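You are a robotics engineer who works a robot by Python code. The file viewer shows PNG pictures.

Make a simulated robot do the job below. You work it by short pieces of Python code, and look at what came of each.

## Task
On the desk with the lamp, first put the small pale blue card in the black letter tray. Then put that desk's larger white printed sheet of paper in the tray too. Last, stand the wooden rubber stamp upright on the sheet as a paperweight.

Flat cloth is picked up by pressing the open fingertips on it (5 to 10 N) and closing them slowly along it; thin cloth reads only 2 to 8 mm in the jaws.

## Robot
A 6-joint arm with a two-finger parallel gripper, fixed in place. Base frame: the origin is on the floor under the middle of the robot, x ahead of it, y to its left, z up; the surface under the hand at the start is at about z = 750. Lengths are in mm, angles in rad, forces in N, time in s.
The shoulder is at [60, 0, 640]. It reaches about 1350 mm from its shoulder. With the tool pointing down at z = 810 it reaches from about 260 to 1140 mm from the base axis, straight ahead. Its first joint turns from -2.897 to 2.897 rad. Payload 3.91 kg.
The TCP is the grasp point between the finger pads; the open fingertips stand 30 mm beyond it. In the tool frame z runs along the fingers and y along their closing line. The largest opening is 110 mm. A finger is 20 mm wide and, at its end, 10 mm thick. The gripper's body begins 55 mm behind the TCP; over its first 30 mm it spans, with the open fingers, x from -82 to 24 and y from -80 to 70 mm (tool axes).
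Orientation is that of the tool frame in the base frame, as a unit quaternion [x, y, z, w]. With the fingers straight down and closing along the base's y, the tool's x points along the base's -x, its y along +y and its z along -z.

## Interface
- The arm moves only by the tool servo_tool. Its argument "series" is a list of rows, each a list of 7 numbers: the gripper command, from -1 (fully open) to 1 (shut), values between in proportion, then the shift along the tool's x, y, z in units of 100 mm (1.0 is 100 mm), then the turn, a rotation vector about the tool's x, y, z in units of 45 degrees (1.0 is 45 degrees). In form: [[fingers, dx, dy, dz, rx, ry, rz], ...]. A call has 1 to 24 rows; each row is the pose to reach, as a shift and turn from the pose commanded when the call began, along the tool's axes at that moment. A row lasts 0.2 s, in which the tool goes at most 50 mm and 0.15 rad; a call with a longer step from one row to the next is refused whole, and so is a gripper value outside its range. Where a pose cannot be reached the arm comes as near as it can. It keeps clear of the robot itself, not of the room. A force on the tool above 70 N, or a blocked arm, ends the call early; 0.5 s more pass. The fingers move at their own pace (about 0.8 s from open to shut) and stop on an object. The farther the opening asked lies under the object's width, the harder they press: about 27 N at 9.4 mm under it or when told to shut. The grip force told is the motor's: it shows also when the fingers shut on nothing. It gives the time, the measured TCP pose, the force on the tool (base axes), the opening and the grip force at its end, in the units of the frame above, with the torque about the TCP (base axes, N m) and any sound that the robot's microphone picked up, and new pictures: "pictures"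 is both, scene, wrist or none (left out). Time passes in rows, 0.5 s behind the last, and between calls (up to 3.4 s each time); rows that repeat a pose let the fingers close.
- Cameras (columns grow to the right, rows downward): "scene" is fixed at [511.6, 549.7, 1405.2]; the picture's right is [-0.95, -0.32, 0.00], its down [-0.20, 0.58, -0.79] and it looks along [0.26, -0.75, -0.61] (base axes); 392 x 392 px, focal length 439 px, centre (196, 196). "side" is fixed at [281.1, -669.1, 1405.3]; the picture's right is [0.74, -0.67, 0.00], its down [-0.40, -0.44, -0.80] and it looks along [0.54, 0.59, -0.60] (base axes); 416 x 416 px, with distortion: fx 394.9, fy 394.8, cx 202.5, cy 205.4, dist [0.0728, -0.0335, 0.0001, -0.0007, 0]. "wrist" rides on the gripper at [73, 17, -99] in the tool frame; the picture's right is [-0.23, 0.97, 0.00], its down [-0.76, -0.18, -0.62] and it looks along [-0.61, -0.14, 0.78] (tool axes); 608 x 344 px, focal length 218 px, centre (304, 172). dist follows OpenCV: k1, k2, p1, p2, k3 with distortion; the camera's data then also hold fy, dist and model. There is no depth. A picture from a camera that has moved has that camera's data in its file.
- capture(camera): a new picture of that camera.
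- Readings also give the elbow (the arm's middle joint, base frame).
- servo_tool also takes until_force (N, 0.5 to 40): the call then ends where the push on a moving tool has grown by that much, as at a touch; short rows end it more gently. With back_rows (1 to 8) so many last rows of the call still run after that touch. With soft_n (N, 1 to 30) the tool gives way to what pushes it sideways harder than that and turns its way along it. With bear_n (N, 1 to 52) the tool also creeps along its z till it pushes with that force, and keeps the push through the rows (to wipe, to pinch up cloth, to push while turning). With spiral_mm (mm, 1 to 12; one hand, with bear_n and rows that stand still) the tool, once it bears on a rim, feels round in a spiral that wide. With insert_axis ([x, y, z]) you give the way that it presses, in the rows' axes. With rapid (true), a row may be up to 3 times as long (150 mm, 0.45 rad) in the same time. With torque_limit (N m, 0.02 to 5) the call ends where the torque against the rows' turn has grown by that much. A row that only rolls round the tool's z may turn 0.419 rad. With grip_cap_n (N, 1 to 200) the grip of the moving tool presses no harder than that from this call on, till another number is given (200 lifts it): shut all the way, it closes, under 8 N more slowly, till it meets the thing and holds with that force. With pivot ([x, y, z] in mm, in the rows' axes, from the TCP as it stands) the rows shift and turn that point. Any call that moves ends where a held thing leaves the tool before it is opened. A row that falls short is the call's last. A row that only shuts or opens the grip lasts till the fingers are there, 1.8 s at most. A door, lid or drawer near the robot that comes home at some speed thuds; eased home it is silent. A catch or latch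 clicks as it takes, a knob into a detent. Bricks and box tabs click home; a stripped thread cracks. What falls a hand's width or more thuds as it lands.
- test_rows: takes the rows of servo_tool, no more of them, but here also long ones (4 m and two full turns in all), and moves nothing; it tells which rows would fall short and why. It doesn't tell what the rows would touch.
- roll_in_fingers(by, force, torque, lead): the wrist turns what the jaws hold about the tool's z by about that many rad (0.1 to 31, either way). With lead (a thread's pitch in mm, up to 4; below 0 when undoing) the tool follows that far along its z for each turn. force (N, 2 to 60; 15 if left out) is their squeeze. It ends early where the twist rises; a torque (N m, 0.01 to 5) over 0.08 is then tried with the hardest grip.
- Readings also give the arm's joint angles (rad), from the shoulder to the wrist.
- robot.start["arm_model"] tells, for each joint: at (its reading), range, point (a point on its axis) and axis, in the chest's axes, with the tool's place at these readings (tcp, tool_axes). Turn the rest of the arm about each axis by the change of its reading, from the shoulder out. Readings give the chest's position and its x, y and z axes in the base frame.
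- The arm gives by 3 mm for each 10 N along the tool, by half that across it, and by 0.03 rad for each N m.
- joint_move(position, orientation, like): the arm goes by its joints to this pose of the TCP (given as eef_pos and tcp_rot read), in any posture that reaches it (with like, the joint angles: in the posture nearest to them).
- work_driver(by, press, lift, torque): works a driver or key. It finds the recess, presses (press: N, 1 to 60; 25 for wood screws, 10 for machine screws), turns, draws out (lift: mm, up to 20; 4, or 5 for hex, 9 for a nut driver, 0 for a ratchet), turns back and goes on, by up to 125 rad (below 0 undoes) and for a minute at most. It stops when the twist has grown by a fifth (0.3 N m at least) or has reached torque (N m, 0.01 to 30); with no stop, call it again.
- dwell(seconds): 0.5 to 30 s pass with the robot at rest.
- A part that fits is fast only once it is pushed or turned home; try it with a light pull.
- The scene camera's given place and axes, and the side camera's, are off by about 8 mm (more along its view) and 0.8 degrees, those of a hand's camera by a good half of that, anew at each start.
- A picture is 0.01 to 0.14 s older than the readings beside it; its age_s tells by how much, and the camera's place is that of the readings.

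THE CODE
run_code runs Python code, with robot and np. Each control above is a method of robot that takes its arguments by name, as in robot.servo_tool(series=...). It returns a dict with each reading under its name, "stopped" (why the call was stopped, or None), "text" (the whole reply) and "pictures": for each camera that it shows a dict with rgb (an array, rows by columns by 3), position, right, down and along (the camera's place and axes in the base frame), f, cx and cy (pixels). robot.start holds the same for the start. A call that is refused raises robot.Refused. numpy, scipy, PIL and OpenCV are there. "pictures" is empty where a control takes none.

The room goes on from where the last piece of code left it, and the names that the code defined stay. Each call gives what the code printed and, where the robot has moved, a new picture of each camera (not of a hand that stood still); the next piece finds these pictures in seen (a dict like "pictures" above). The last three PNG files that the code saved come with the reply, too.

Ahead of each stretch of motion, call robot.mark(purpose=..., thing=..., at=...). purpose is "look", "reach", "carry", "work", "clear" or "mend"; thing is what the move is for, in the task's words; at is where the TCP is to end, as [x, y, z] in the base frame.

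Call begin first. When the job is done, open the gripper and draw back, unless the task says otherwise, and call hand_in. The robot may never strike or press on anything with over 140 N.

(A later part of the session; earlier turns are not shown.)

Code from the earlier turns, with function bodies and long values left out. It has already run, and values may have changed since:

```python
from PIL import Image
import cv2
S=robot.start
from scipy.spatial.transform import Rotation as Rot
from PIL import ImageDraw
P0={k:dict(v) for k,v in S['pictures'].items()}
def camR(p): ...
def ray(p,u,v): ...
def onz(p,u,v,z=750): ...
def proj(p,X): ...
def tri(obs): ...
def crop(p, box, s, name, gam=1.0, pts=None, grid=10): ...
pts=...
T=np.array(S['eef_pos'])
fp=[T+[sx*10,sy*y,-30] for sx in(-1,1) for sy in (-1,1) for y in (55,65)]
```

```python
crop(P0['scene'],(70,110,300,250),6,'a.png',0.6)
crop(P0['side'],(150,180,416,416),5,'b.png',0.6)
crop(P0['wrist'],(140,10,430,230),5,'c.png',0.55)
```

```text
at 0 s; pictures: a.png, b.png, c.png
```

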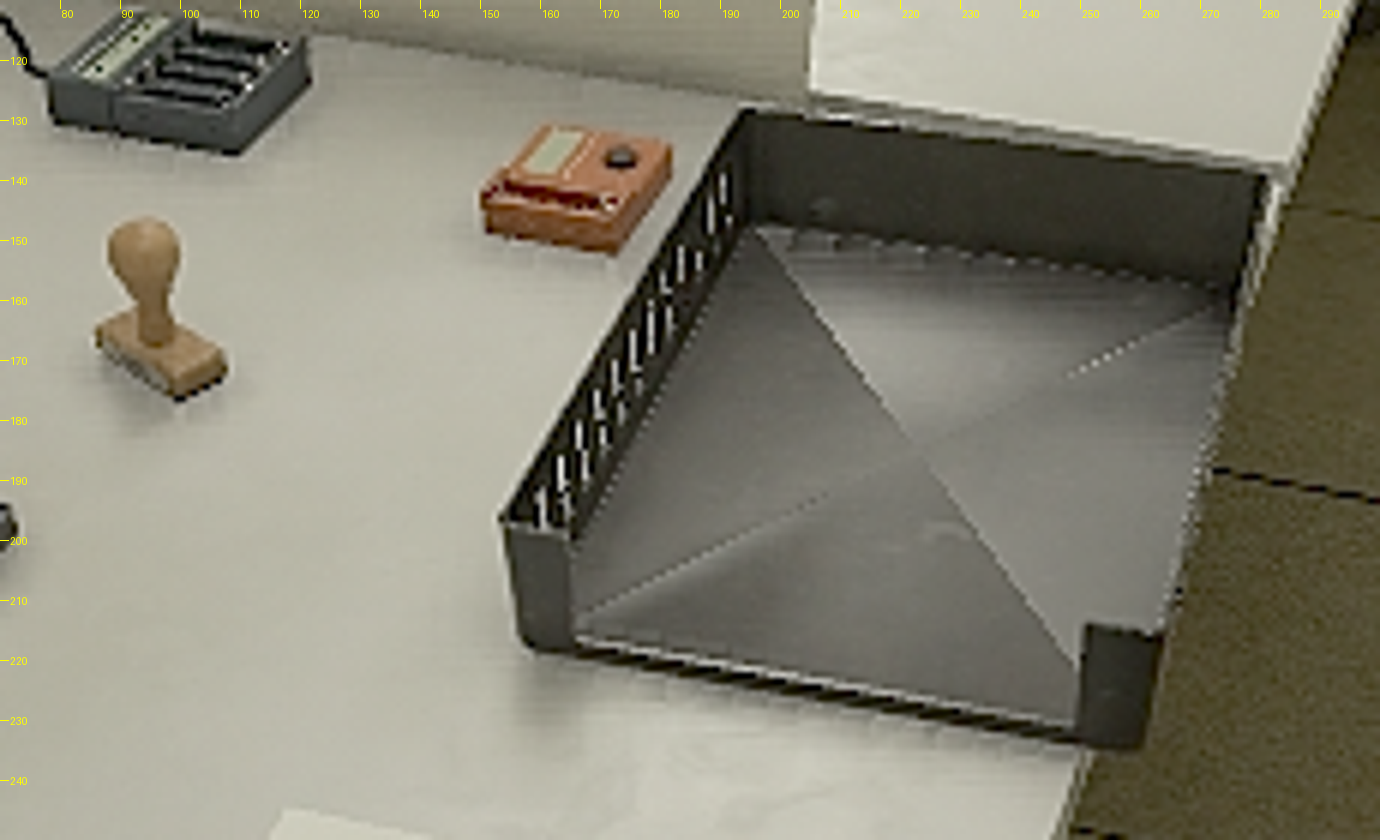

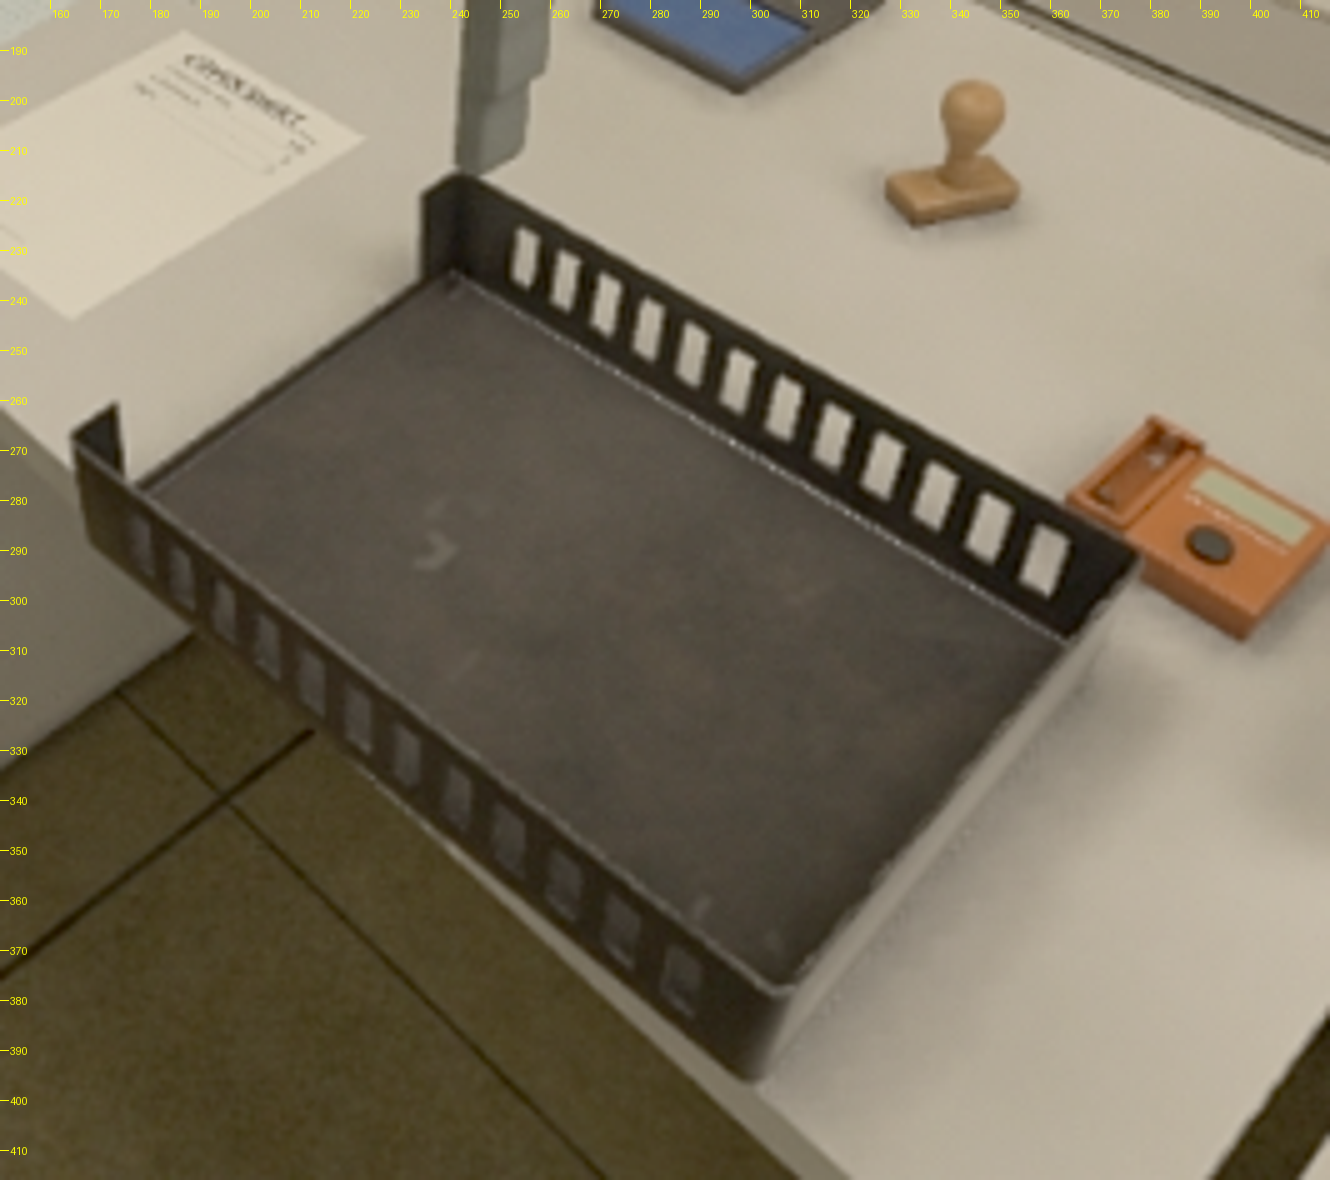

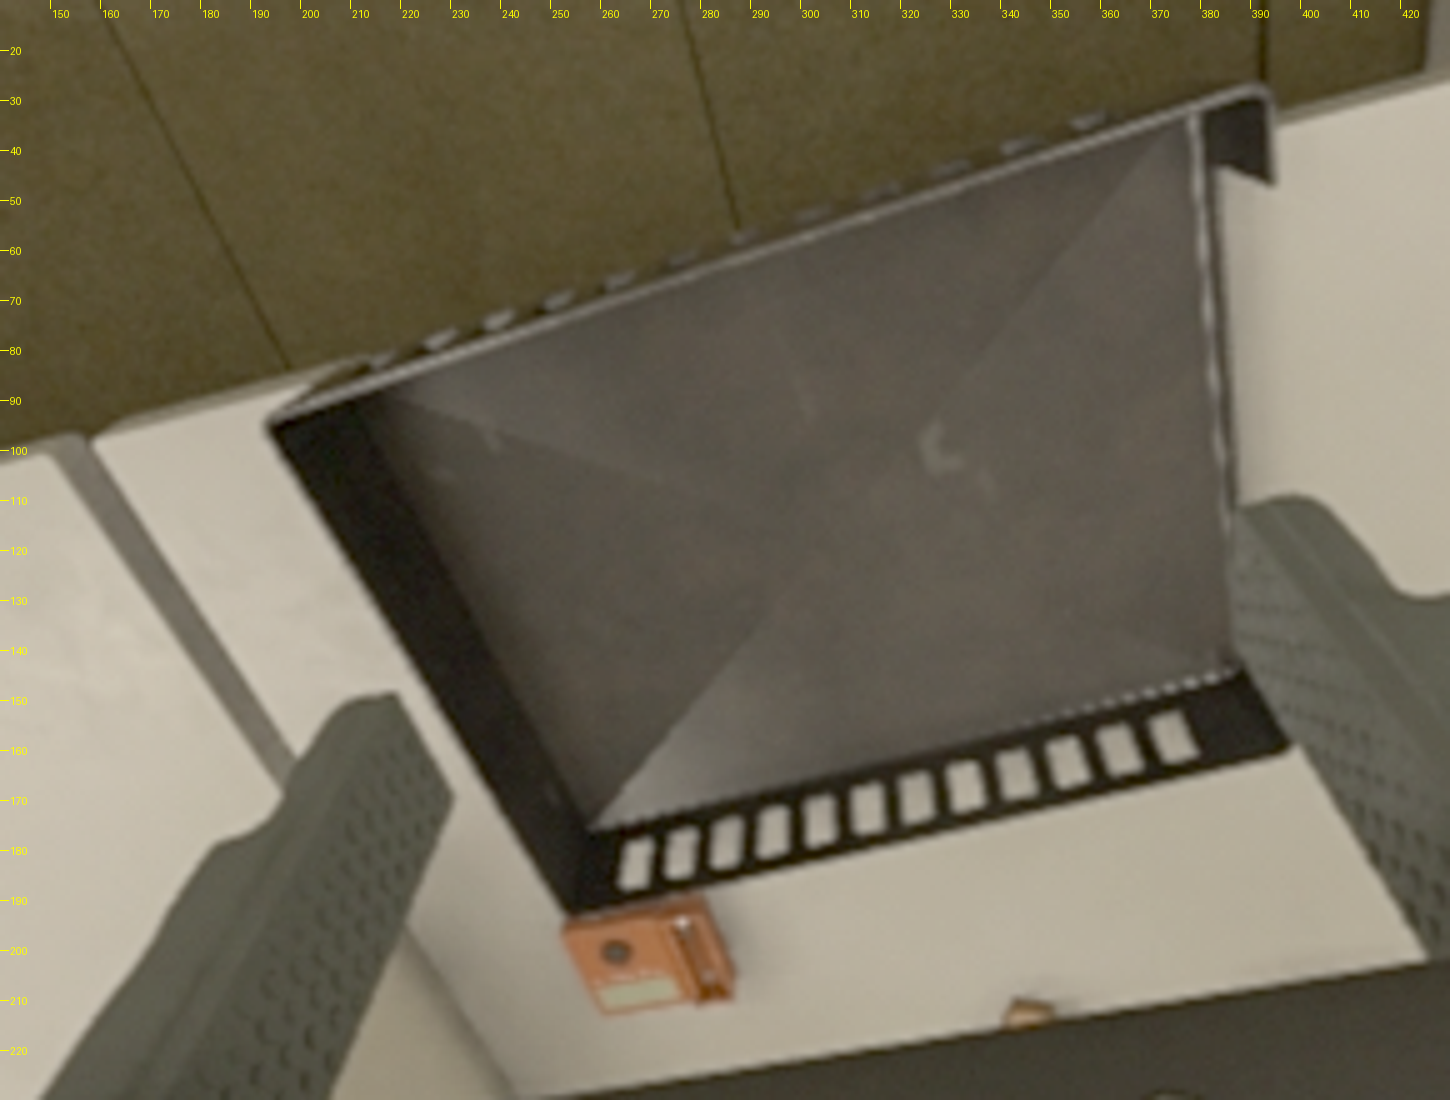

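```python
from scipy.optimize import least_squares
def adj(p,x):
    q=dict(p); R=camR(p)@Rot.from_rotvec(x[3:6]).as_matrix()
    q['position']=np.array(p['position'],float)+camR(p)@x[:3]; q['right'],q['down'],q['along']=R.T
    return q
known=[ # cam, X, uv
('scene',T+[10,65,-30],(272.0,87.8)),('scene',T+[-10,65,-30],(282.0,89.0)),('scene',T+[-10,-55,-30],(291.8,67.0)),
('side',T+[-10,55,-30],(188.7,180.2)),('side',T+[10,55,-30],(197.6,175.5)),('side',T+[10,-65,-30],(254.8,210.0)),('side',T+[-10,-55,-30],(240.8,212.7)),
('wrist',T+[-10,-55,-30],(219.3,148.0)),('wrist',T+[10,-55,-30],(231,169.3)),('wrist',T+[-10,55,-30],(387,111.2)),('wrist',T+[10,55,-30],(386.5,139)),
]
free={
's1':(1,{'scene':(117.4,244.4),'side':(223.4,207.4)}),
's2':(1,{'scene':(210.2,264.1),'side':(164.3,244.0),'wrist':(444.2,59.2)}),
's3':(1,{'scene':(189.0,320.0),'side':(128.6,217.1),'wrist':(535.2,33.8)}),
's4':(1,{'scene':(85.7,294.5),'side':(186.8,185.8),'wrist':(502.0,136.6)}),
'c1':(1,{'scene':(74.3,325.2),'side':(167.6,178.8),'wrist':(538.4,123.6)}),
'c2':(1,{'scene':(114.2,332.3),'side':(149.3,189.5),'wrist':(548.0,91.8)}),
't1':(0,{'scene':(193.8,128.0),'side':(378.3,290.0),'wrist':(253.5,193.3)}),
't2':(0,{'scene':(281.5,138.6),'side':(306.3,379.3),'wrist':(193,95)}),
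't3':(0,{'scene':(263.7,215.7),'side':(164.2,267.2),'wrist':(393.5,27.0)}),
't4':(0,{'scene':(153.0,196.3),'side':(241.5,214.0)}),
't5':(0,{'scene':(250.8,213.8),'side':(173.3,260.5),'wrist':(395,47)}),
'btn':(0,{'scene':(173.4,136.0),'side':(392,288.8),'wrist':(263.2,200.2)}),
'knob':(0,{'scene':(94,152),'side':(344.5,202.3)}),
'smudge':(0,{'side':(237.5,290),'wrist':(326.5,100)}),
}
names=list(free); cams=['scene','side','wrist']
X0=np.array([tri([(P0[c],*uv) for c,uv in free[n][1].items()])[0] for n in names])
def res(x):
    C={c:adj(P0[c],x[6*i:6*i+6]) for i,c in enumerate(cams)}
    zd=x[18]; X=x[19:].reshape(-1,3); r=[]
    for i,c in enumerate(cams):
        k=0.55 if c=='wrist' else 1
        r+=list(x[6*i:6*i+3]/(np.array([5,5,9])*k))+list(x[6*i+3:6*i+6]/(0.009*k))
    for c,Xk,uv in known: r+=list((proj(C[c],Xk)[0]-uv)/(1.0 if c=='wrist' else 0.7))
    for n,Xn in zip(names,X):
        for c,uv in free[n][1].items(): r+=list((proj(C[c],Xn)[0]-uv)/(0.35 if free[n][0] else 0.7))
        if free[n][0]: r.append((Xn[2]-zd)/0.3)
    r.append((zd-750)/5)
    return np.array(r)
sol=least_squares(res,np.r_[np.zeros(18),750,X0.ravel()],x_scale='jac')
x=sol.x; print(sol.cost,len(sol.fun)); print(np.round(x[:18].reshape(3,6),4),x[18])
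CX={c:x[6*i:6*i+6] for i,c in enumerate(cams)}
C0={c:adj(P0[c],CX[c]) for c in cams}
PT=dict(zip(names,x[19:].reshape(-1,3)))
for n in names: print(n,np.round(PT[n],1))
ZD=x[18]
for a,b in [('s1','s2'),('s2','s3'),('s3','s4'),('s4','s1'),('c1','c2'),('t1','t2'),('t2','t3'),('t3','t4')]: print(a,b,np.linalg.norm(PT[a]-PT[b]))
print('card',onz(C0['side'],121.5,174.1,ZD),onz(C0['side'],139.9,164.5,ZD))
print('edge scene',[np.round(onz(C0['scene'],u,v,ZD)) for u,v in [(240,265),(195,392),(250,237),(284,138)]])
print('edge wrist',[np.round(onz(C0['wrist'],u,v,ZD)) for u,v in [(400,34.3),(531,0),(159,98.5)]])
print('edge side',[np.round(onz(C0['side'],u,v,ZD)) for u,v in [(100,217),(148,260),(8,135),(320,416)]])
print(np.round(sol.fun,1))
```

```text
12.226090961836809 123
[[ 4.9071e+00 -4.1285e+00 -3.2140e+00  1.1300e-02 -1.0000e-04  1.6000e-03]
 [-5.3362e+00 -4.3007e+00  3.2393e+00 -2.9000e-03 -4.7000e-03 -6.0000e-04]
 [ 4.0910e-01 -2.7374e+00  1.3439e+00  3.8000e-03 -6.0000e-04  3.9000e-03]] 750.5569862808965
s1 [896.1 -62.2 750.5]
s2 [686.7 -70.6 750.5]
s3 [680.9  76.6 750.6]
s4 [889.5  84.4 750.7]
c1 [872.5 153.2 750.6]
c2 [798.2 143.2 750.5]
t1 [ 871.6 -505.3  815.3]
t2 [ 624.5 -520.9  814.6]
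t3 [ 603.8 -183.2  814.4]
t4 [ 852.  -168.6  815.1]
t5 [ 630.7 -180.4  814.1]
btn [ 937.1 -511.   774.2]
knob [1080.1 -305.1  809.9]
smudge [ 708.4 -295.4  760.1]
s1 s2 209.53856294299854
s2 s3 147.2981209752491
s3 s4 208.7481182502267
s4 s1 146.8021059387478
c1 c2 75.01603626658374
t1 t2 247.68140880027153
t2 t3 338.3606720800817
t3 t4 248.63293117571314
card [783.14195814 267.88771004 750.55698628] [857.46365113 276.94107902 750.55698628]
edge scene [array([627., -87., 751.]), array([627., 202., 751.]), array([ 627., -178.,  751.]), array([ 631., -646.,  751.])]
edge wrist [array([ 627., -152.,  751.]), array([627.,  51., 751.]), array([ 630., -629.,  751.])]
edge side [array([626., 127., 751.]), array([626., -88., 751.]), array([628., 750., 751.]), array([ 626., -556.,  751.])]
[ 1.  -0.8 -0.4  1.3 -0.   0.2 -1.1 -0.9  0.4 -0.3 -0.5 -0.1  0.1 -1.
  0.3  0.8 -0.1  0.8 -0.  -0.3  0.5 -0.1  0.4  0.2 -0.5 -0.1  0.6 -0.1
  0.6  0.  -1.1 -0.  -0.1 -0.9  0.9  0.6 -0.5 -0.1  0.   0.4 -0.2 -0.4
 -0.4  0.2 -0.1 -0.4 -0.7 -0.1  0.5  0.4 -0.2 -0.1  0.3  0.4 -0.7 -0.
 -0.3  0.5  0.2 -0.2  0.4 -0.2  0.5 -0.4  0.   0.3  0.4  0.3  0.4 -0.5
 -0.   0.1 -0.  -0.1 -0.5  1.  -0.1  0.6 -0.5 -0.3 -0.1 -0.3 -0.2  0.4
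  0.1  0.3 -0.3  0.9  0.6 -0.7 -0.5 -0.8 -0.4 -0.3 -0.5  0.3 -0.   0.
  0.6  0.6  0.6 -0.7 -0.1 -0.   0.  -0.1 -0.  -0.1 -0.   0.  -0.   0.
 -0.   0.  -0.  -0.  -0.   0.  -0.1  0.  -0.   0.1  0.1]
at 0 s; pictures: none, as the robot has not moved
```

```python
print('lamp base',onz(C0['wrist'],1692/3,668/3,765))
print('eraser',onz(C0['side'],171,164,757),'scale',[np.round(onz(C0['side'],u/3,v/3,765)) for u,v in [(172,452),(243,515),(416,440),(337,394)]])
print('ink',[np.round(onz(C0['side'],u/3,v/3,755)) for u,v in [(806,547),(893,594),(981,538),(894,496)]])
def onx(p,u,v,xx):
    o,d=ray(p,u,v); return o+d*(xx-o[0])/d[0]
print('pedestal floor corner',onz(C0['side'],387/3,1043/3,0), onz(C0['side'],560/3,925/3,0))
print('pedestal top corner',tri([(C0['side'],330/3,712/3),(C0['wrist'],427,3)]))
print('stamp base top',[np.round(onz(C0['side'],u,v,768),1) for u,v in [(327,216.5),(333,221.5),(354,217.5),(347.5,211)]])
print('stamp base top',[np.round(onz(C0['scene'],u,v,768),1) for u,v in [(85.7,164.5),(99.5,173),(108,168.5)]])
crop(P0['side'],(0,150,150,360),6,'a.png',0.6)
crop(P0['side'],(130,0,340,150),7,'b.png',0.6)
crop(P0['wrist'],(480,160,608,344),6,'c.png',0.6)
```

```text
lamp base [1254.39009177  355.03706904  765.        ]
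eraser [926.3080447  204.52567172 757.        ] scale [array([696., 506., 765.]), array([689., 340., 765.]), array([908., 353., 765.]), array([903., 508., 765.])]
ink [array([1077.,  -69.,  755.]), array([1076., -175.,  755.]), array([1216., -175.,  755.]), array([1218.,  -68.,  755.])]
pedestal floor corner [680.26574199 221.2794013    0.        ] [ 9.72223293e+02  2.12682807e+02 -2.27373675e-13]
pedestal top corner (array([ 545.06042429, -166.53397032,  922.98658378]), [array([19.2, -0.7]), array([ 26.1, -45.5])])
stamp base top [array([1049.9, -284. ,  768. ]), array([1043.7, -305.6,  768. ]), array([1096.7, -331.9,  768. ]), array([1108.5, -306.2,  768. ])]
stamp base top [array([1109. , -300.1,  768. ]), array([1053.8, -275.4,  768. ]), array([1042.8, -301.7,  768. ])]
at 0 s; pictures: a.png, b.png, c.png
```

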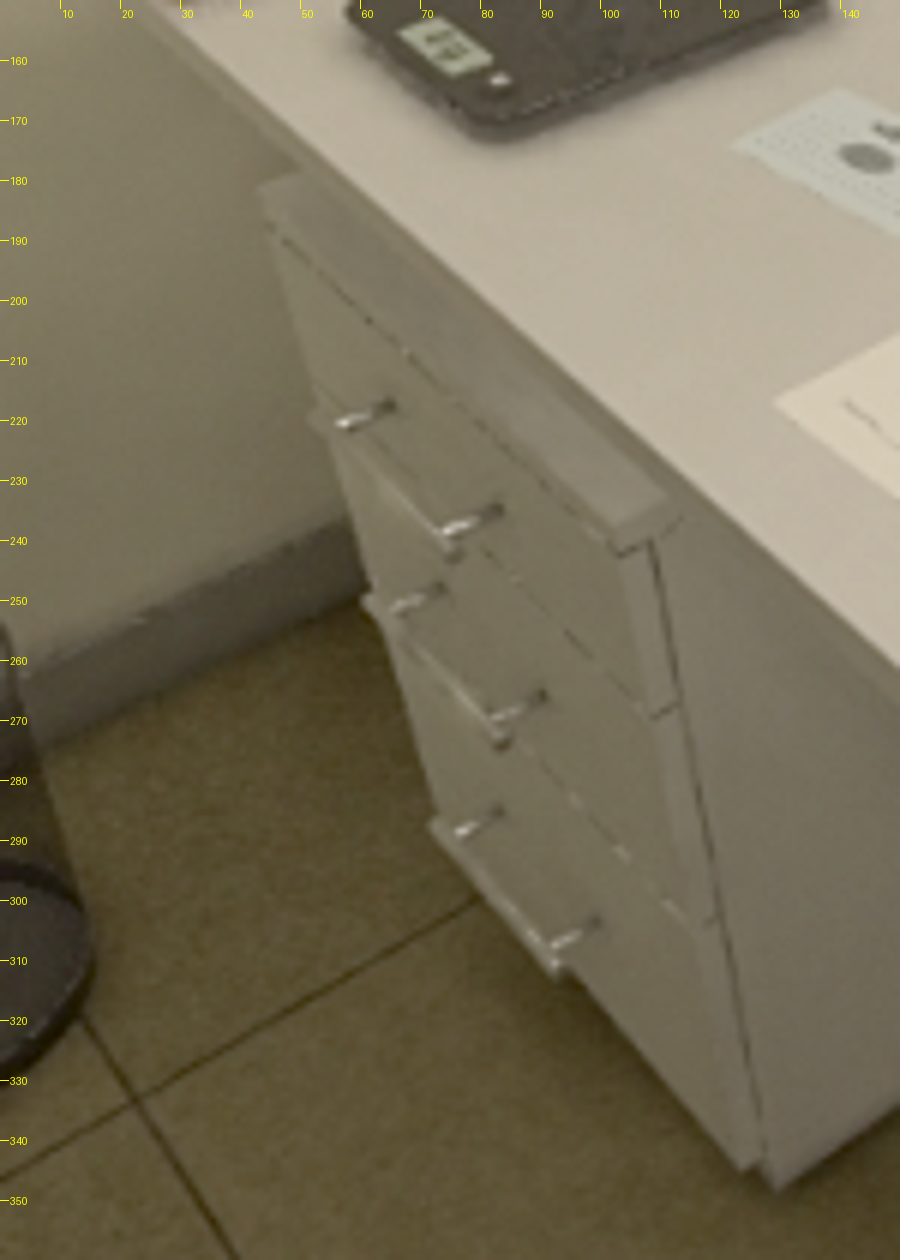

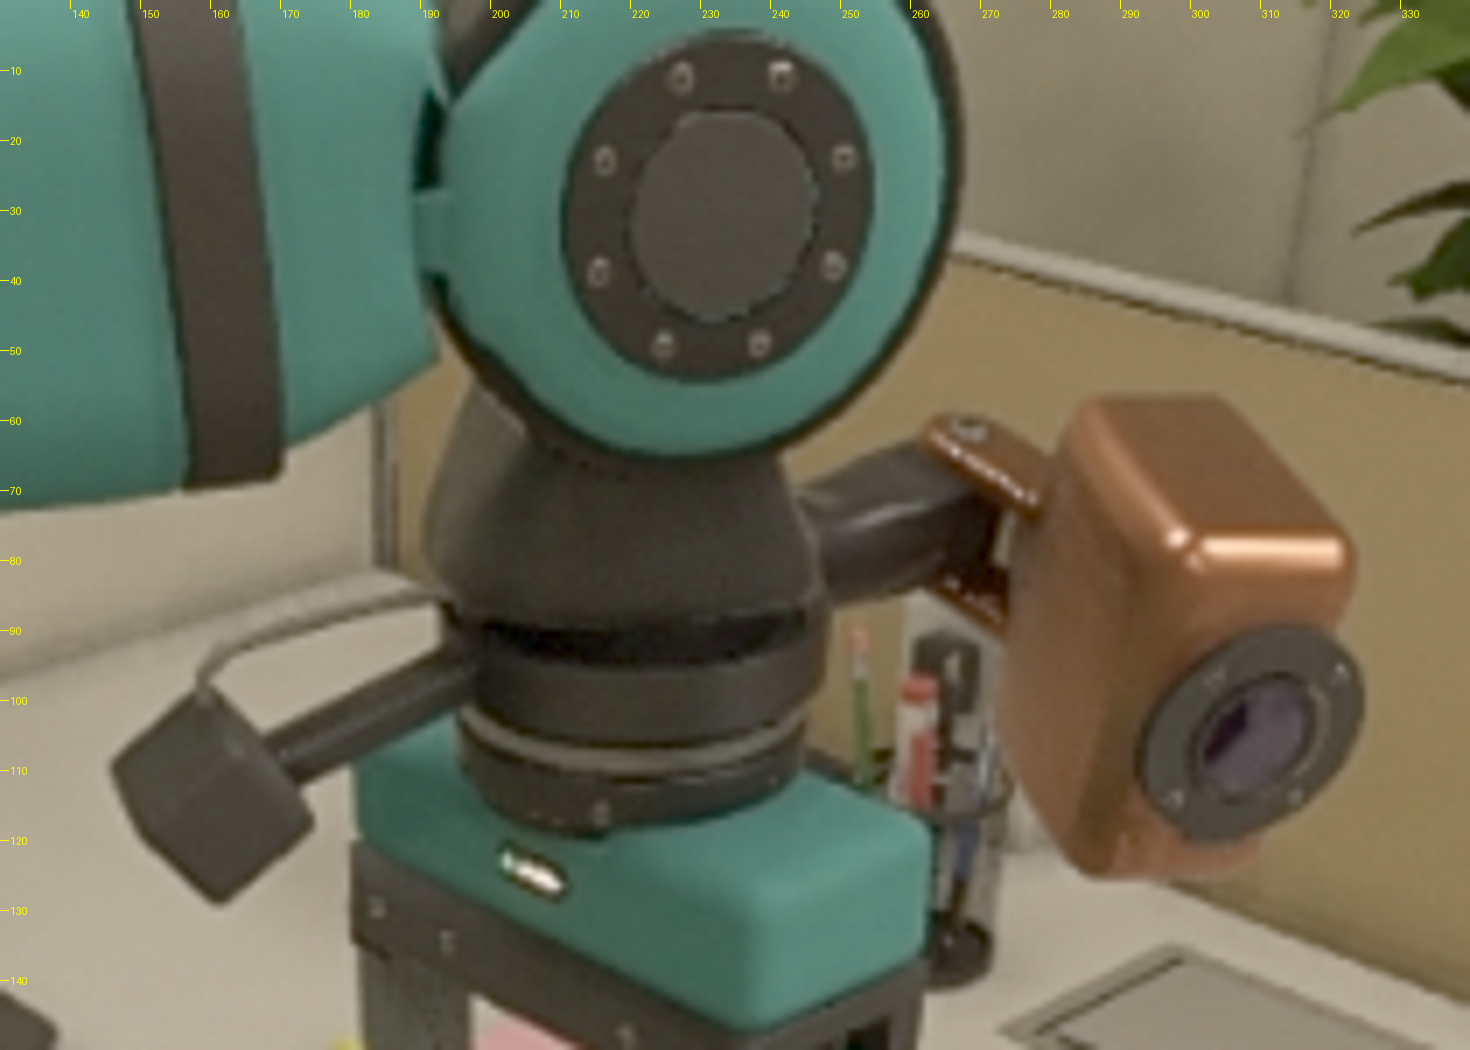

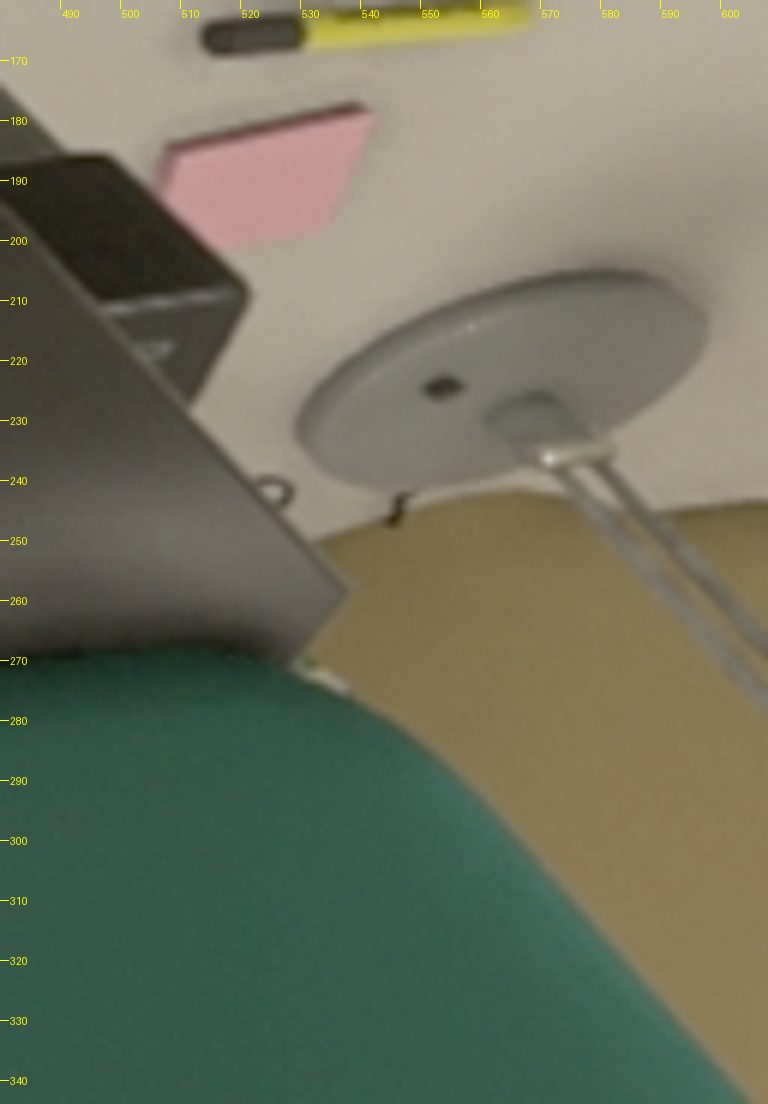

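```python
AM=S['arm_model']; CH=np.array(S['chest position']); CR=np.array(S['chest axes']).T
JI=[0,1,3,4,5,6]
JP=[CH+CR@np.array(AM['point'][i]) for i in JI]; JA=[CR@np.array(AM['axis'][i]) for i in JI]; JA=[a/np.linalg.norm(a) for a in JA]
Q0=np.array([AM['at'][i] for i in JI]); QR=np.array([AM['range'][i] for i in JI])
TP0=np.array(S['eef_pos']); TR0=Rot.from_quat(S['tcp_rot'])
def fk(q,full=False):
    R=np.eye(3);t=np.zeros(3);pts=[]
    for p,a,d in zip(JP,JA,np.array(q)-Q0):
        pts.append(R@p+t)
        Ri=Rot.from_rotvec(a*d).as_matrix(); t=t+R@(p-Ri@p); R=R@Ri
    out=(R@TP0+t,Rot.from_matrix(R)*TR0)
    return out+(pts,) if full else out
def ik(p,R,q):
    def f(x):
        a,b=fk(x); return np.r_[(a-p)/200,(b*R.inv()).as_rotvec(),1e-3*(x-q)]
    s=least_squares(f,np.array(q,float)); return s.x,np.linalg.norm(s.fun[:6])
def ori(az,pitch):
    # fingers point toward azimuth az (deg), pitch below level (deg); tool +y is the lower finger
    a,p=np.radians([az,pitch])
    z=np.array([np.cos(a)*np.cos(p),np.sin(a)*np.cos(p),-np.sin(p)]); x=np.array([np.sin(a),-np.cos(a),0])
    return Rot.from_matrix(np.c_[x,np.cross(z,x),z])
print(ori(-90,90).as_quat(), ori(0,0).as_matrix().round(2))
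for n,p,R,q in [('card press',[845,212,780],ori(7,90),[-.25,.5,1.4,0,1.2,-1.4]),
 ('card end',[652,205,780],ori(0,90),[-.25,.5,1.4,0,1.2,-1.4]),
 ('card grasp0',[590,205,751],ori(0,0),[-.5,.3,2.3,0,-1.2,-1.5]),
 ('card grasp19',[591,195,751],ori(19,0),[-.3,.3,2.3,0,-1.2,-1.5]),
 ('card pre',[545,180,751],ori(19,0),[-.3,.3,2.3,0,-1.2,-1.5]),
 ('sheet grasp',[588,5,751],ori(0,0),[0,.3,2.3,0,-1.2,-1.5]),
 ('sheet pre',[545,5,751],ori(0,0),[0,.3,2.3,0,-1.2,-1.5]),
 ('sheet pre10',[545,5,760],ori(0,10),[0,.3,2.3,0,-1.2,-1.5]),
 ('tray -Y',[738,-290,815],ori(-86.5,40),[.3,.4,1.8,-1,1,-.5]),
 ('tray +X',[738,-340,815],ori(0,50),[.3,.4,1.8,0,.5,-1.5]),
 ('stamp',[1080,-305,810],ori(-90,90),[.3,.8,.8,0,1.4,-.3]),
 ]:
    s,e=ik(np.array(p,float),R,q); print(n,s.round(2),round(e,4),np.round(fk(s,True)[2][2]),np.round(fk(s,True)[2][4]))
print(QR)
```

```text
[-3.06161700e-17  1.00000000e+00 -3.06161700e-17  9.37349864e-34] [[ 0.  0.  1.]
 [-1.  0.  0.]
 [ 0. -1.  0.]]
card press [-0.26  0.43  1.54  0.    1.17 -1.43] 0.0 [ 340.   74. 1159.] [844. 208. 987.]
card end [-0.33  0.14  1.96  0.    1.05 -1.24] 0.0 [ 180.   41. 1221.] [650. 201. 987.]
card grasp0 [-0.56  0.1   2.6   0.6  -1.2  -1.81] 0.0 [ 150.   56. 1225.] [383. 201. 749.]
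card grasp19 [-0.35  0.07  2.64  0.02 -1.14 -1.58] 0.0 [ 143.   31. 1228.] [397. 124. 749.]
card pre [-0.36  0.01  2.72  0.03 -1.16 -1.58] 0.0 [ 106.   17. 1232.] [351. 109. 749.]
sheet grasp [-0.    0.02  2.71  0.   -1.16 -1.57] 0.0 [ 118.    0. 1231.] [381.   1. 749.]
sheet pre [-0.01 -0.04  2.78  0.   -1.17 -1.57] 0.0 [  80.   -0. 1234.] [338.   1. 749.]
sheet pre10 [-0.01 -0.16  2.74  0.   -0.83 -1.57] 0.0 [  10.   -0. 1232.] [341.   1. 794.]
tray -Y [ 0.19  0.25  1.89 -1.04  1.03  0.33] 0.0 [ 248.  -37. 1203.] [ 725. -131.  947.]
tray +X [ 0.56  0.18  1.93  0.74  0.54 -2.69] 0.0 [ 187.  -81. 1215.] [ 604. -344.  972.]
stamp [ 0.29  0.98  0.52  0.    1.64 -0.29] 0.0 [ 556. -148.  931.] [1076. -303. 1017.]
[[-2.86234  2.86234]
 [-1.46608  2.05949]
 [ 0.03491  2.56563]
 [-2.86234  2.86234]
 [-2.00713  2.00713]
 [-3.00197  3.00197]]
at 0 s; pictures: none, as the robot has not moved
```

```python
for y in (100,150,200,230):
  for az in (-10,-15,-20,-25,-30):
    o=[]
    for pt in (0,5,10):
        R=ori(az,pt); z=R.as_matrix()[:,2]
        g=np.array([588,y,751.]); s,e=ik(g,R,[-.6,.2,2.4,-2,1.2,.5]); s2,e2=ik(g-45*z,R,s)
        o.append(f'{s.round(2)} pre j3={s2[2]:.2f}' if pt==5 else f'{s[2]:.2f}/{s2[2]:.2f}')
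    print(y,az,o)
```

```text
100 -10 ['2.66/2.72', '[-0.39  0.02  2.64 -2.5   1.09  1.29] pre j3=2.70', '2.63/2.68']
100 -15 ['2.64/2.70', '[-0.43  0.03  2.63 -2.36  1.12  1.24] pre j3=2.68', '2.61/2.66']
100 -20 ['2.62/2.67', '[-0.47  0.05  2.6  -2.24  1.16  1.19] pre j3=2.65', '2.59/2.63']
100 -25 ['2.59/2.64', '[-0.5   0.07  2.58 -2.12  1.2   1.15] pre j3=2.62', '2.57/2.60']
100 -30 ['2.56/2.60', '[-0.52  0.09  2.55 -2.01  1.25  1.12] pre j3=2.59', '2.54/2.57']
150 -10 ['2.62/2.68', '[-0.51  0.05  2.61 -2.37  1.12  1.24] pre j3=2.66', '2.59/2.64']
150 -15 ['2.59/2.65', '[-0.55  0.07  2.58 -2.24  1.16  1.19] pre j3=2.63', '2.57/2.62']
150 -20 ['2.57/2.62', '[-0.58  0.09  2.56 -2.12  1.2   1.15] pre j3=2.60', '2.55/2.59']
150 -25 ['2.54/2.58', '[-0.6   0.11  2.53 -2.01  1.24  1.12] pre j3=2.57', '2.52/2.55']
150 -30 ['2.51/2.54', '[-0.62  0.13  2.5  -1.91  1.29  1.09] pre j3=2.53', '2.49/2.52']
200 -10 ['2.57/2.62', '[-0.62  0.09  2.56 -2.25  1.15  1.19] pre j3=2.61', '2.54/2.59']
200 -15 ['2.54/2.59', '[-0.65  0.1   2.53 -2.13  1.19  1.15] pre j3=2.58', '2.52/2.56']
200 -20 ['2.52/2.56', '[-0.68  0.12  2.51 -2.02  1.23  1.11] pre j3=2.54', '2.49/2.53']
200 -25 ['2.49/2.52', '[-0.7   0.14  2.48 -1.92  1.28  1.08] pre j3=2.51', '2.47/2.49']
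200 -30 ['2.46/2.48', '[-0.71  0.17  2.45 -1.82  1.33  1.06] pre j3=2.47', '2.44/2.45']
230 -10 ['2.53/2.59', '[-0.68  0.11  2.52 -2.19  1.17  1.16] pre j3=2.57', '2.51/2.56']
230 -15 ['2.51/2.55', '[-0.71  0.13  2.5  -2.08  1.21  1.13] pre j3=2.54', '2.49/2.52']
230 -20 ['2.48/2.52', '[-0.73  0.15  2.47 -1.97  1.25  1.09] pre j3=2.50', '2.46/2.49']
230 -25 ['2.45/2.48', '[-0.75  0.17  2.44 -1.87  1.3   1.07] pre j3=2.47', '2.43/2.45']
230 -30 ['2.42/2.44', '[-0.76  0.19  2.41 -1.78  1.35  1.04] pre j3=2.43', '2.40/2.41']
at 0 s; pictures: none, as the robot has not moved
```

```python
from scipy.interpolate import PchipInterpolator, CubicSpline
from scipy.special import comb
CMD=[np.array(S['eef_pos'],float),Rot.from_quat(S['tcp_rot'])]
CUR=np.array([*S['eef_pos'],-90,90,110.])   # x,y,z,az,pitch,opening
LAST=S; LOG=[]
def gcmd(w): return float(np.clip(1-2*w/110,-1,1))
def bez(ctrl):
    c=np.array(ctrl,float); n=len(c)-1
    return lambda t: sum(comb(n,i)*np.outer((1-t)**(n-i)*t**i,c[i]) for i in range(n+1))
def thru(way):
    c=np.array(way,float)
    d=np.maximum(np.linalg.norm(np.diff(c[:,:3],axis=0),axis=1)/45,np.linalg.norm(np.diff(c[:,3:5],axis=0),axis=1)/7.5)
    s=np.r_[0,np.cumsum(d)]; return PchipInterpolator(s/s[-1],c)
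def plan(f,v=45,w=0.13,ein=2.5,eout=3):
    t=np.linspace(0,1,601); P=f(t); R=Rot.concatenate([ori(a,b) for a,b in P[:,3:5]])
    d=np.maximum(np.linalg.norm(np.diff(P[:,:3],axis=0),axis=1)/v,(R[:-1].inv()*R[1:]).magnitude()/w)+1e-9
    s=np.r_[0,np.cumsum(d)]; n=1
    while True:
        k=np.arange(n)+1.; sp=np.minimum(1,np.minimum(k/(ein+.5),(n+1-k)/(eout+.5)))
        if sp.sum()>=s[-1]: break
        n+=1
    return f(np.interp(np.cumsum(sp)/sp.sum()*s[-1],s,t))
def rows(P,base=None):
    p0,R0=base or CMD
    return [[gcmd(q[5]),*(R0.inv().apply(q[:3]-p0)/100),*((R0.inv()*ori(q[3],q[4])).as_rotvec()/(np.pi/4))] for q in np.array(P,float)]
def tolist(r): return [[float(a) for a in b] for b in r]
def azp(R):
    M=R.as_matrix(); az=np.arctan2(M[0,0],-M[1,0]); h=np.array([np.cos(az),np.sin(az),0])
    return np.degrees(az),np.degrees(np.arctan2(-M[2,2],M[:,2]@h)),np.degrees(np.arcsin(M[2,0]))
def show(r):
    print('t',r['time'],'stop',r['stopped'],'pos',r['eef_pos'],'az/pitch/roll',np.round(azp(Rot.from_quat(r['tcp_rot'])),1),'F',r['force'],'T',r['torque'],'w',r['width'],'gf',r['gripper_force'],'q',r['joint angles'])
    ex=[l for l in r['text'].split('\n') if l.split(':')[0] not in ('time','eef_pos','tcp_rot','force','torque','width','gripper_force','joint angles','elbow','chest position','chest axes')]
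    if ex: print(ex)
def go(P,**kw):
    global CMD,CUR,LAST
    P=np.array(P,float)
    for i in range(0,len(P),24):
        Q=P[i:i+24]; r=robot.servo_tool(series=tolist(rows(Q)),**kw); LAST=r; LOG.append(r); show(r)
        CUR=Q[-1].copy()
        if r['stopped']:
            a=azp(Rot.from_quat(r['tcp_rot'])); CUR[:3]=r['eef_pos']; CUR[3:5]=a[:2]
            CMD=[CUR[:3].copy(),Rot.from_quat(r['tcp_rot'])]; return r
        CMD=[CUR[:3].copy(),ori(CUR[3],CUR[4])]
    return r
def jcheck(P):
    q=np.array(LAST['joint angles'])[JI]; out=[]
    for p in P:
        q,e=ik(p[:3],ori(p[3],p[4]),q); out.append(q)
    out=np.array(out); print('n',len(P),'qmin',out.min(0).round(2),'qmax',out.max(0).round(2),'maxstep',np.abs(np.diff(out,axis=0)).max(0).round(2)); return out
def cam(n,src=None): return adj((src or seen)[n],CX[n])
def test(P): print(robot.test_rows(series=tolist(rows(P[:24])))['text'])
PRESS=np.array([831.7,179.7])
P=plan(bez([CUR,[690,-150,980,-88,90,80],[790,85,860,-84,90,30]]),eout=2)
jcheck(P)
robot.mark(purpose='reach',thing='small pale blue card',at=[*map(float,PRESS),780.0])
r=go(P)
```

```text
n 13 qmin [-0.12  0.07  1.45 -0.    1.24 -0.51] qmax [0.51 0.26 1.67 0.   1.61 0.01] maxstep [0.06 0.03 0.05 0.   0.04 0.05]
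t 3.9 stop None pos [789.8, 85.1, 860.6] az/pitch/roll [-84.   89.8   0.2] F [0.4, -0.4, 0.4] T [0.01, 0.0, 0.02] w 29.7 gf 0.1 q [-0.119, 0.262, 0.0, 1.635, -0.003, 1.244, 0.016]
["joints allow a turn about the tool's z of: [2.967, -2.967]"]
at 4 s; pictures: scene, wrist, side
```

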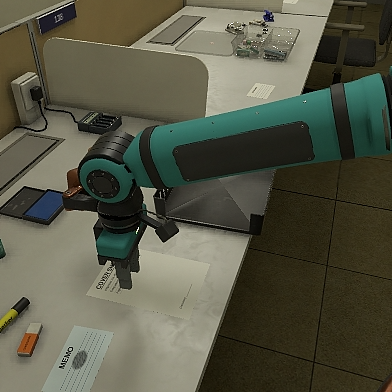

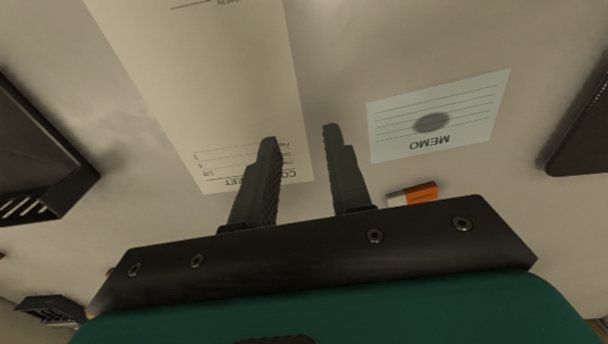

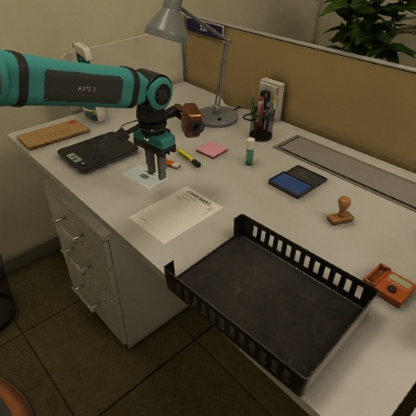

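```python
V1={k:cam(k) for k in cams}; R1=LAST
card0=np.array([PT['c1'],PT['c2'],[783.1,267.9,750.5],[857.5,276.9,750.5]])
crop(V1['wrist'],(180,40,560,210),4,'a.png',0.9,np.r_[card0,[PT['s1'],PT['s4']]])
crop(V1['scene'],(50,120,200,300),6,'b.png',0.6)
crop(V1['side'],(110,0,250,190),6,'c.png',0.6)
```

```text
at 4 s; pictures: a.png, b.png, c.png
```

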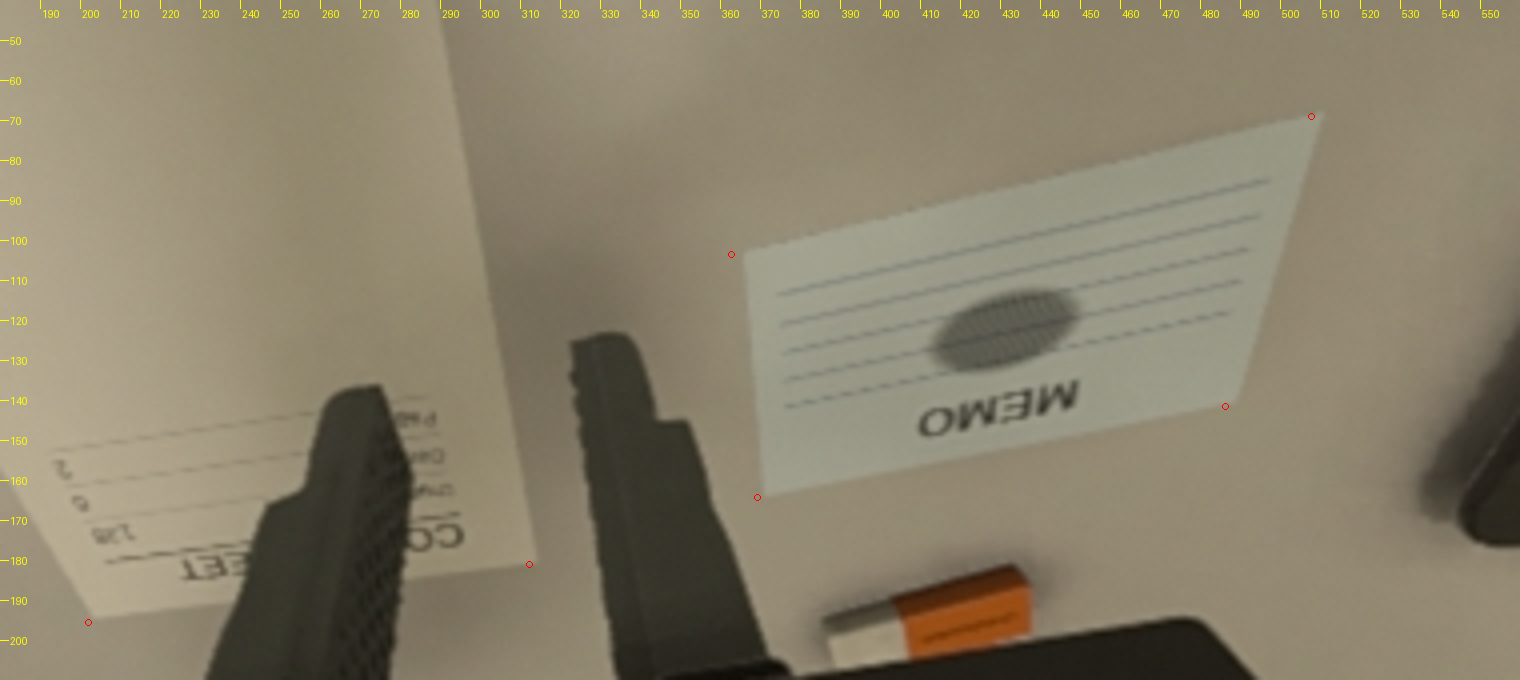

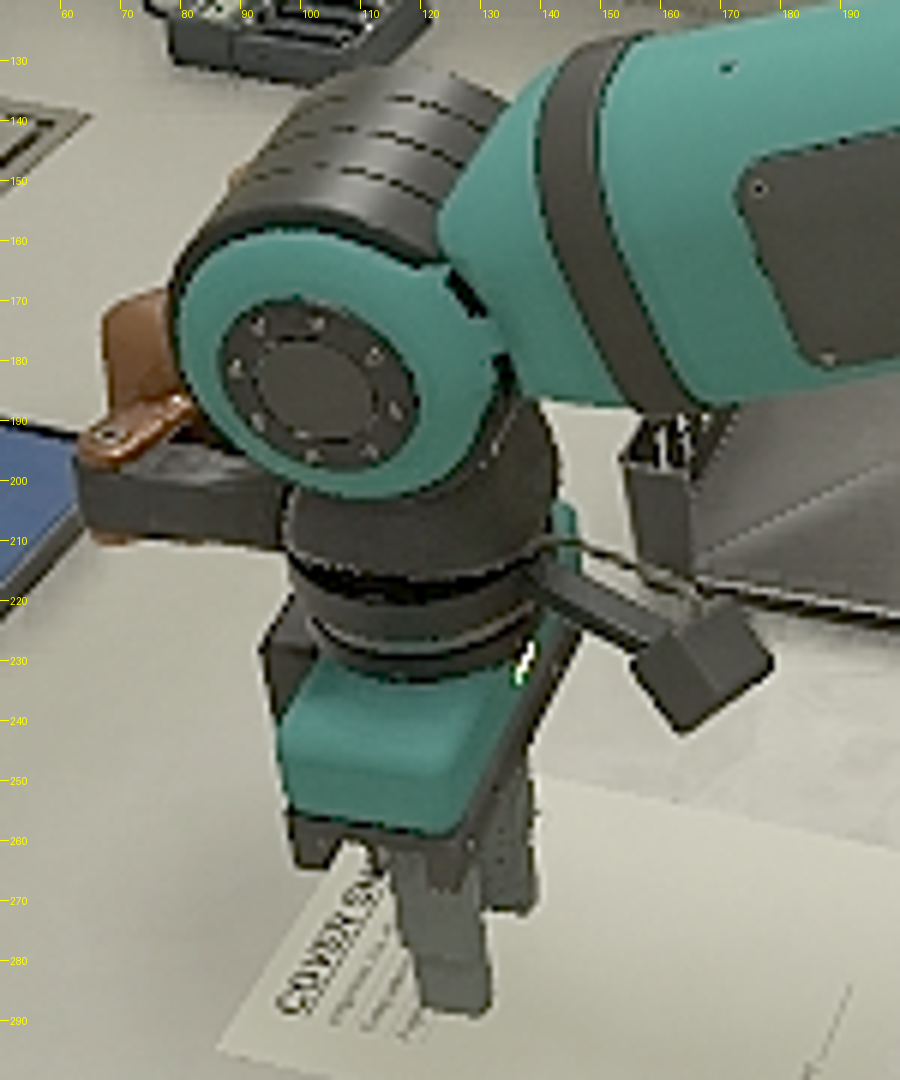

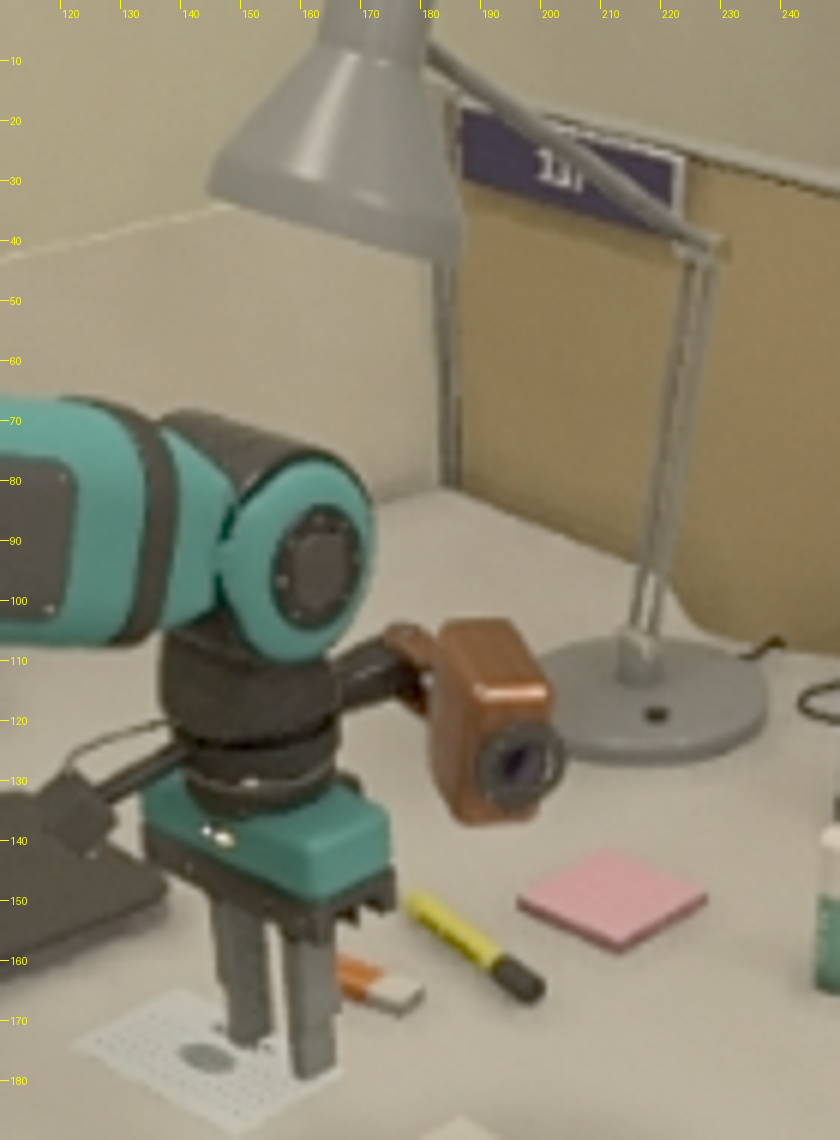

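```python
cc=np.array([onz(V1['wrist'],u,v,750.5) for u,v in [(371,163.8),(366,102.5),(510.8,68),(489,140.8)]]); print(cc.round(1),cc.mean(0))
PRESS=np.array([831.5,181.5])
P=plan(bez([CUR,[825,165,830,-83.1,90,30],[*PRESS,815,-83.1,90,30],[*PRESS,787,-83.1,90,30]]),ein=1.5,eout=3)
robot.mark(purpose='reach',thing='small pale blue card',at=[*map(float,PRESS),780.0])
r=go(P)
P=[[*PRESS,z,-83.1,90,30] for z in np.arange(785,775,-1.5)]
r=go(P,until_force=2.5)
```

```text
[[871.9 155.1 750.5]
 [797.3 146.1 750.5]
 [782.4 269.9 750.5]
 [856.9 279.4 750.5]] [827.12113997 212.63472228 750.5       ]
t 5.4 stop None pos [829.0, 186.3, 788.1] az/pitch/roll [-83.   89.9  -0.1] F [0.3, -1.5, 0.9] T [-0.03, -0.03, 0.01] w 29.7 gf 0.0 q [-0.237, 0.387, 0.0, 1.592, -0.005, 1.159, 0.119]
["joints allow a turn about the tool's z of: [2.793, -2.967]"]
t 7.1 stop stopped in row 6: the force on the tool changed by as much as was asked; the commanded pose now lies on the row's line, as far along as the tool got pos [830.2, 184.4, 781.1] az/pitch/roll [-83.   89.9  -0.1] F [0.5, 0.2, 1.4] T [0.07, -0.01, -0.02] w 29.7 gf 0.1 q [-0.236, 0.391, 0.0, 1.599, -0.003, 1.147, 0.117]
["joints allow a turn about the tool's z of: [2.793, -2.967]", "stopped in row 6: the force on the tool changed by as much as was asked; the commanded pose now lies on the row's line, as far along as the tool got"]
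at 7 s; pictures: scene, wrist, side
```

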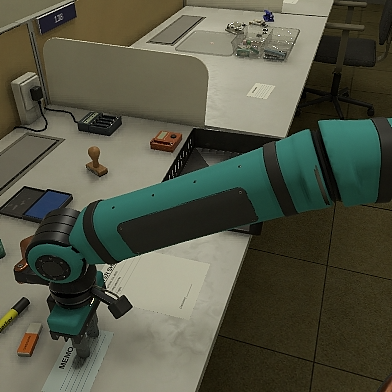

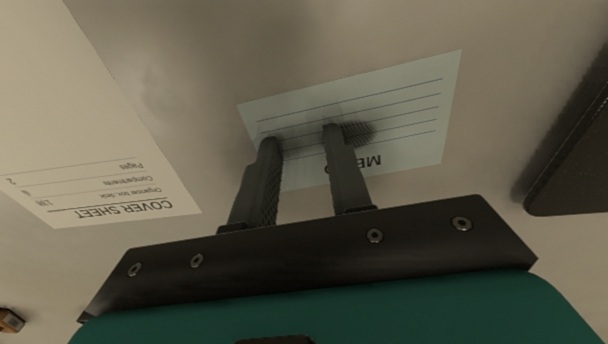

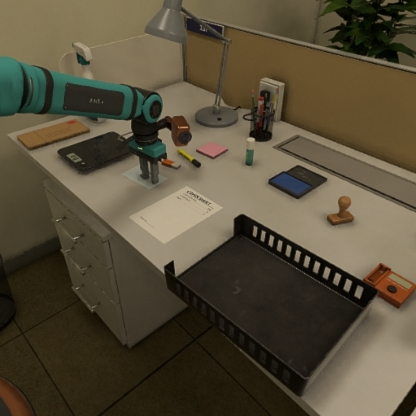

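```python
V2={k:cam(k) for k in cams}
print(V2['wrist']['position'], seen['wrist']['position'])
crop(V2['wrist'],(210,30,490,210),5,'a.png',0.9,cc)
c=robot.capture(camera='wrist'); print(c['text'])
CUR[:]=[*PRESS,781,-83.1,90,30]; CMD=[CUR[:3].copy(),ori(-83.1,90)]
Pt=np.array([[671.5,190,781,-22,90,30],[640,200,830,-22,75,30],[560,232,800,-22,25,30],[546,238,756,-22,5,30],[588,221,752,-22,5,30]],float)
test(Pt)
```

```text
[753.25584149 192.44186867 876.33860258] [754.5 191.9 879.1]
taken
every row is in reach
at 7 s; pictures: scene, wrist, side, a.png
```

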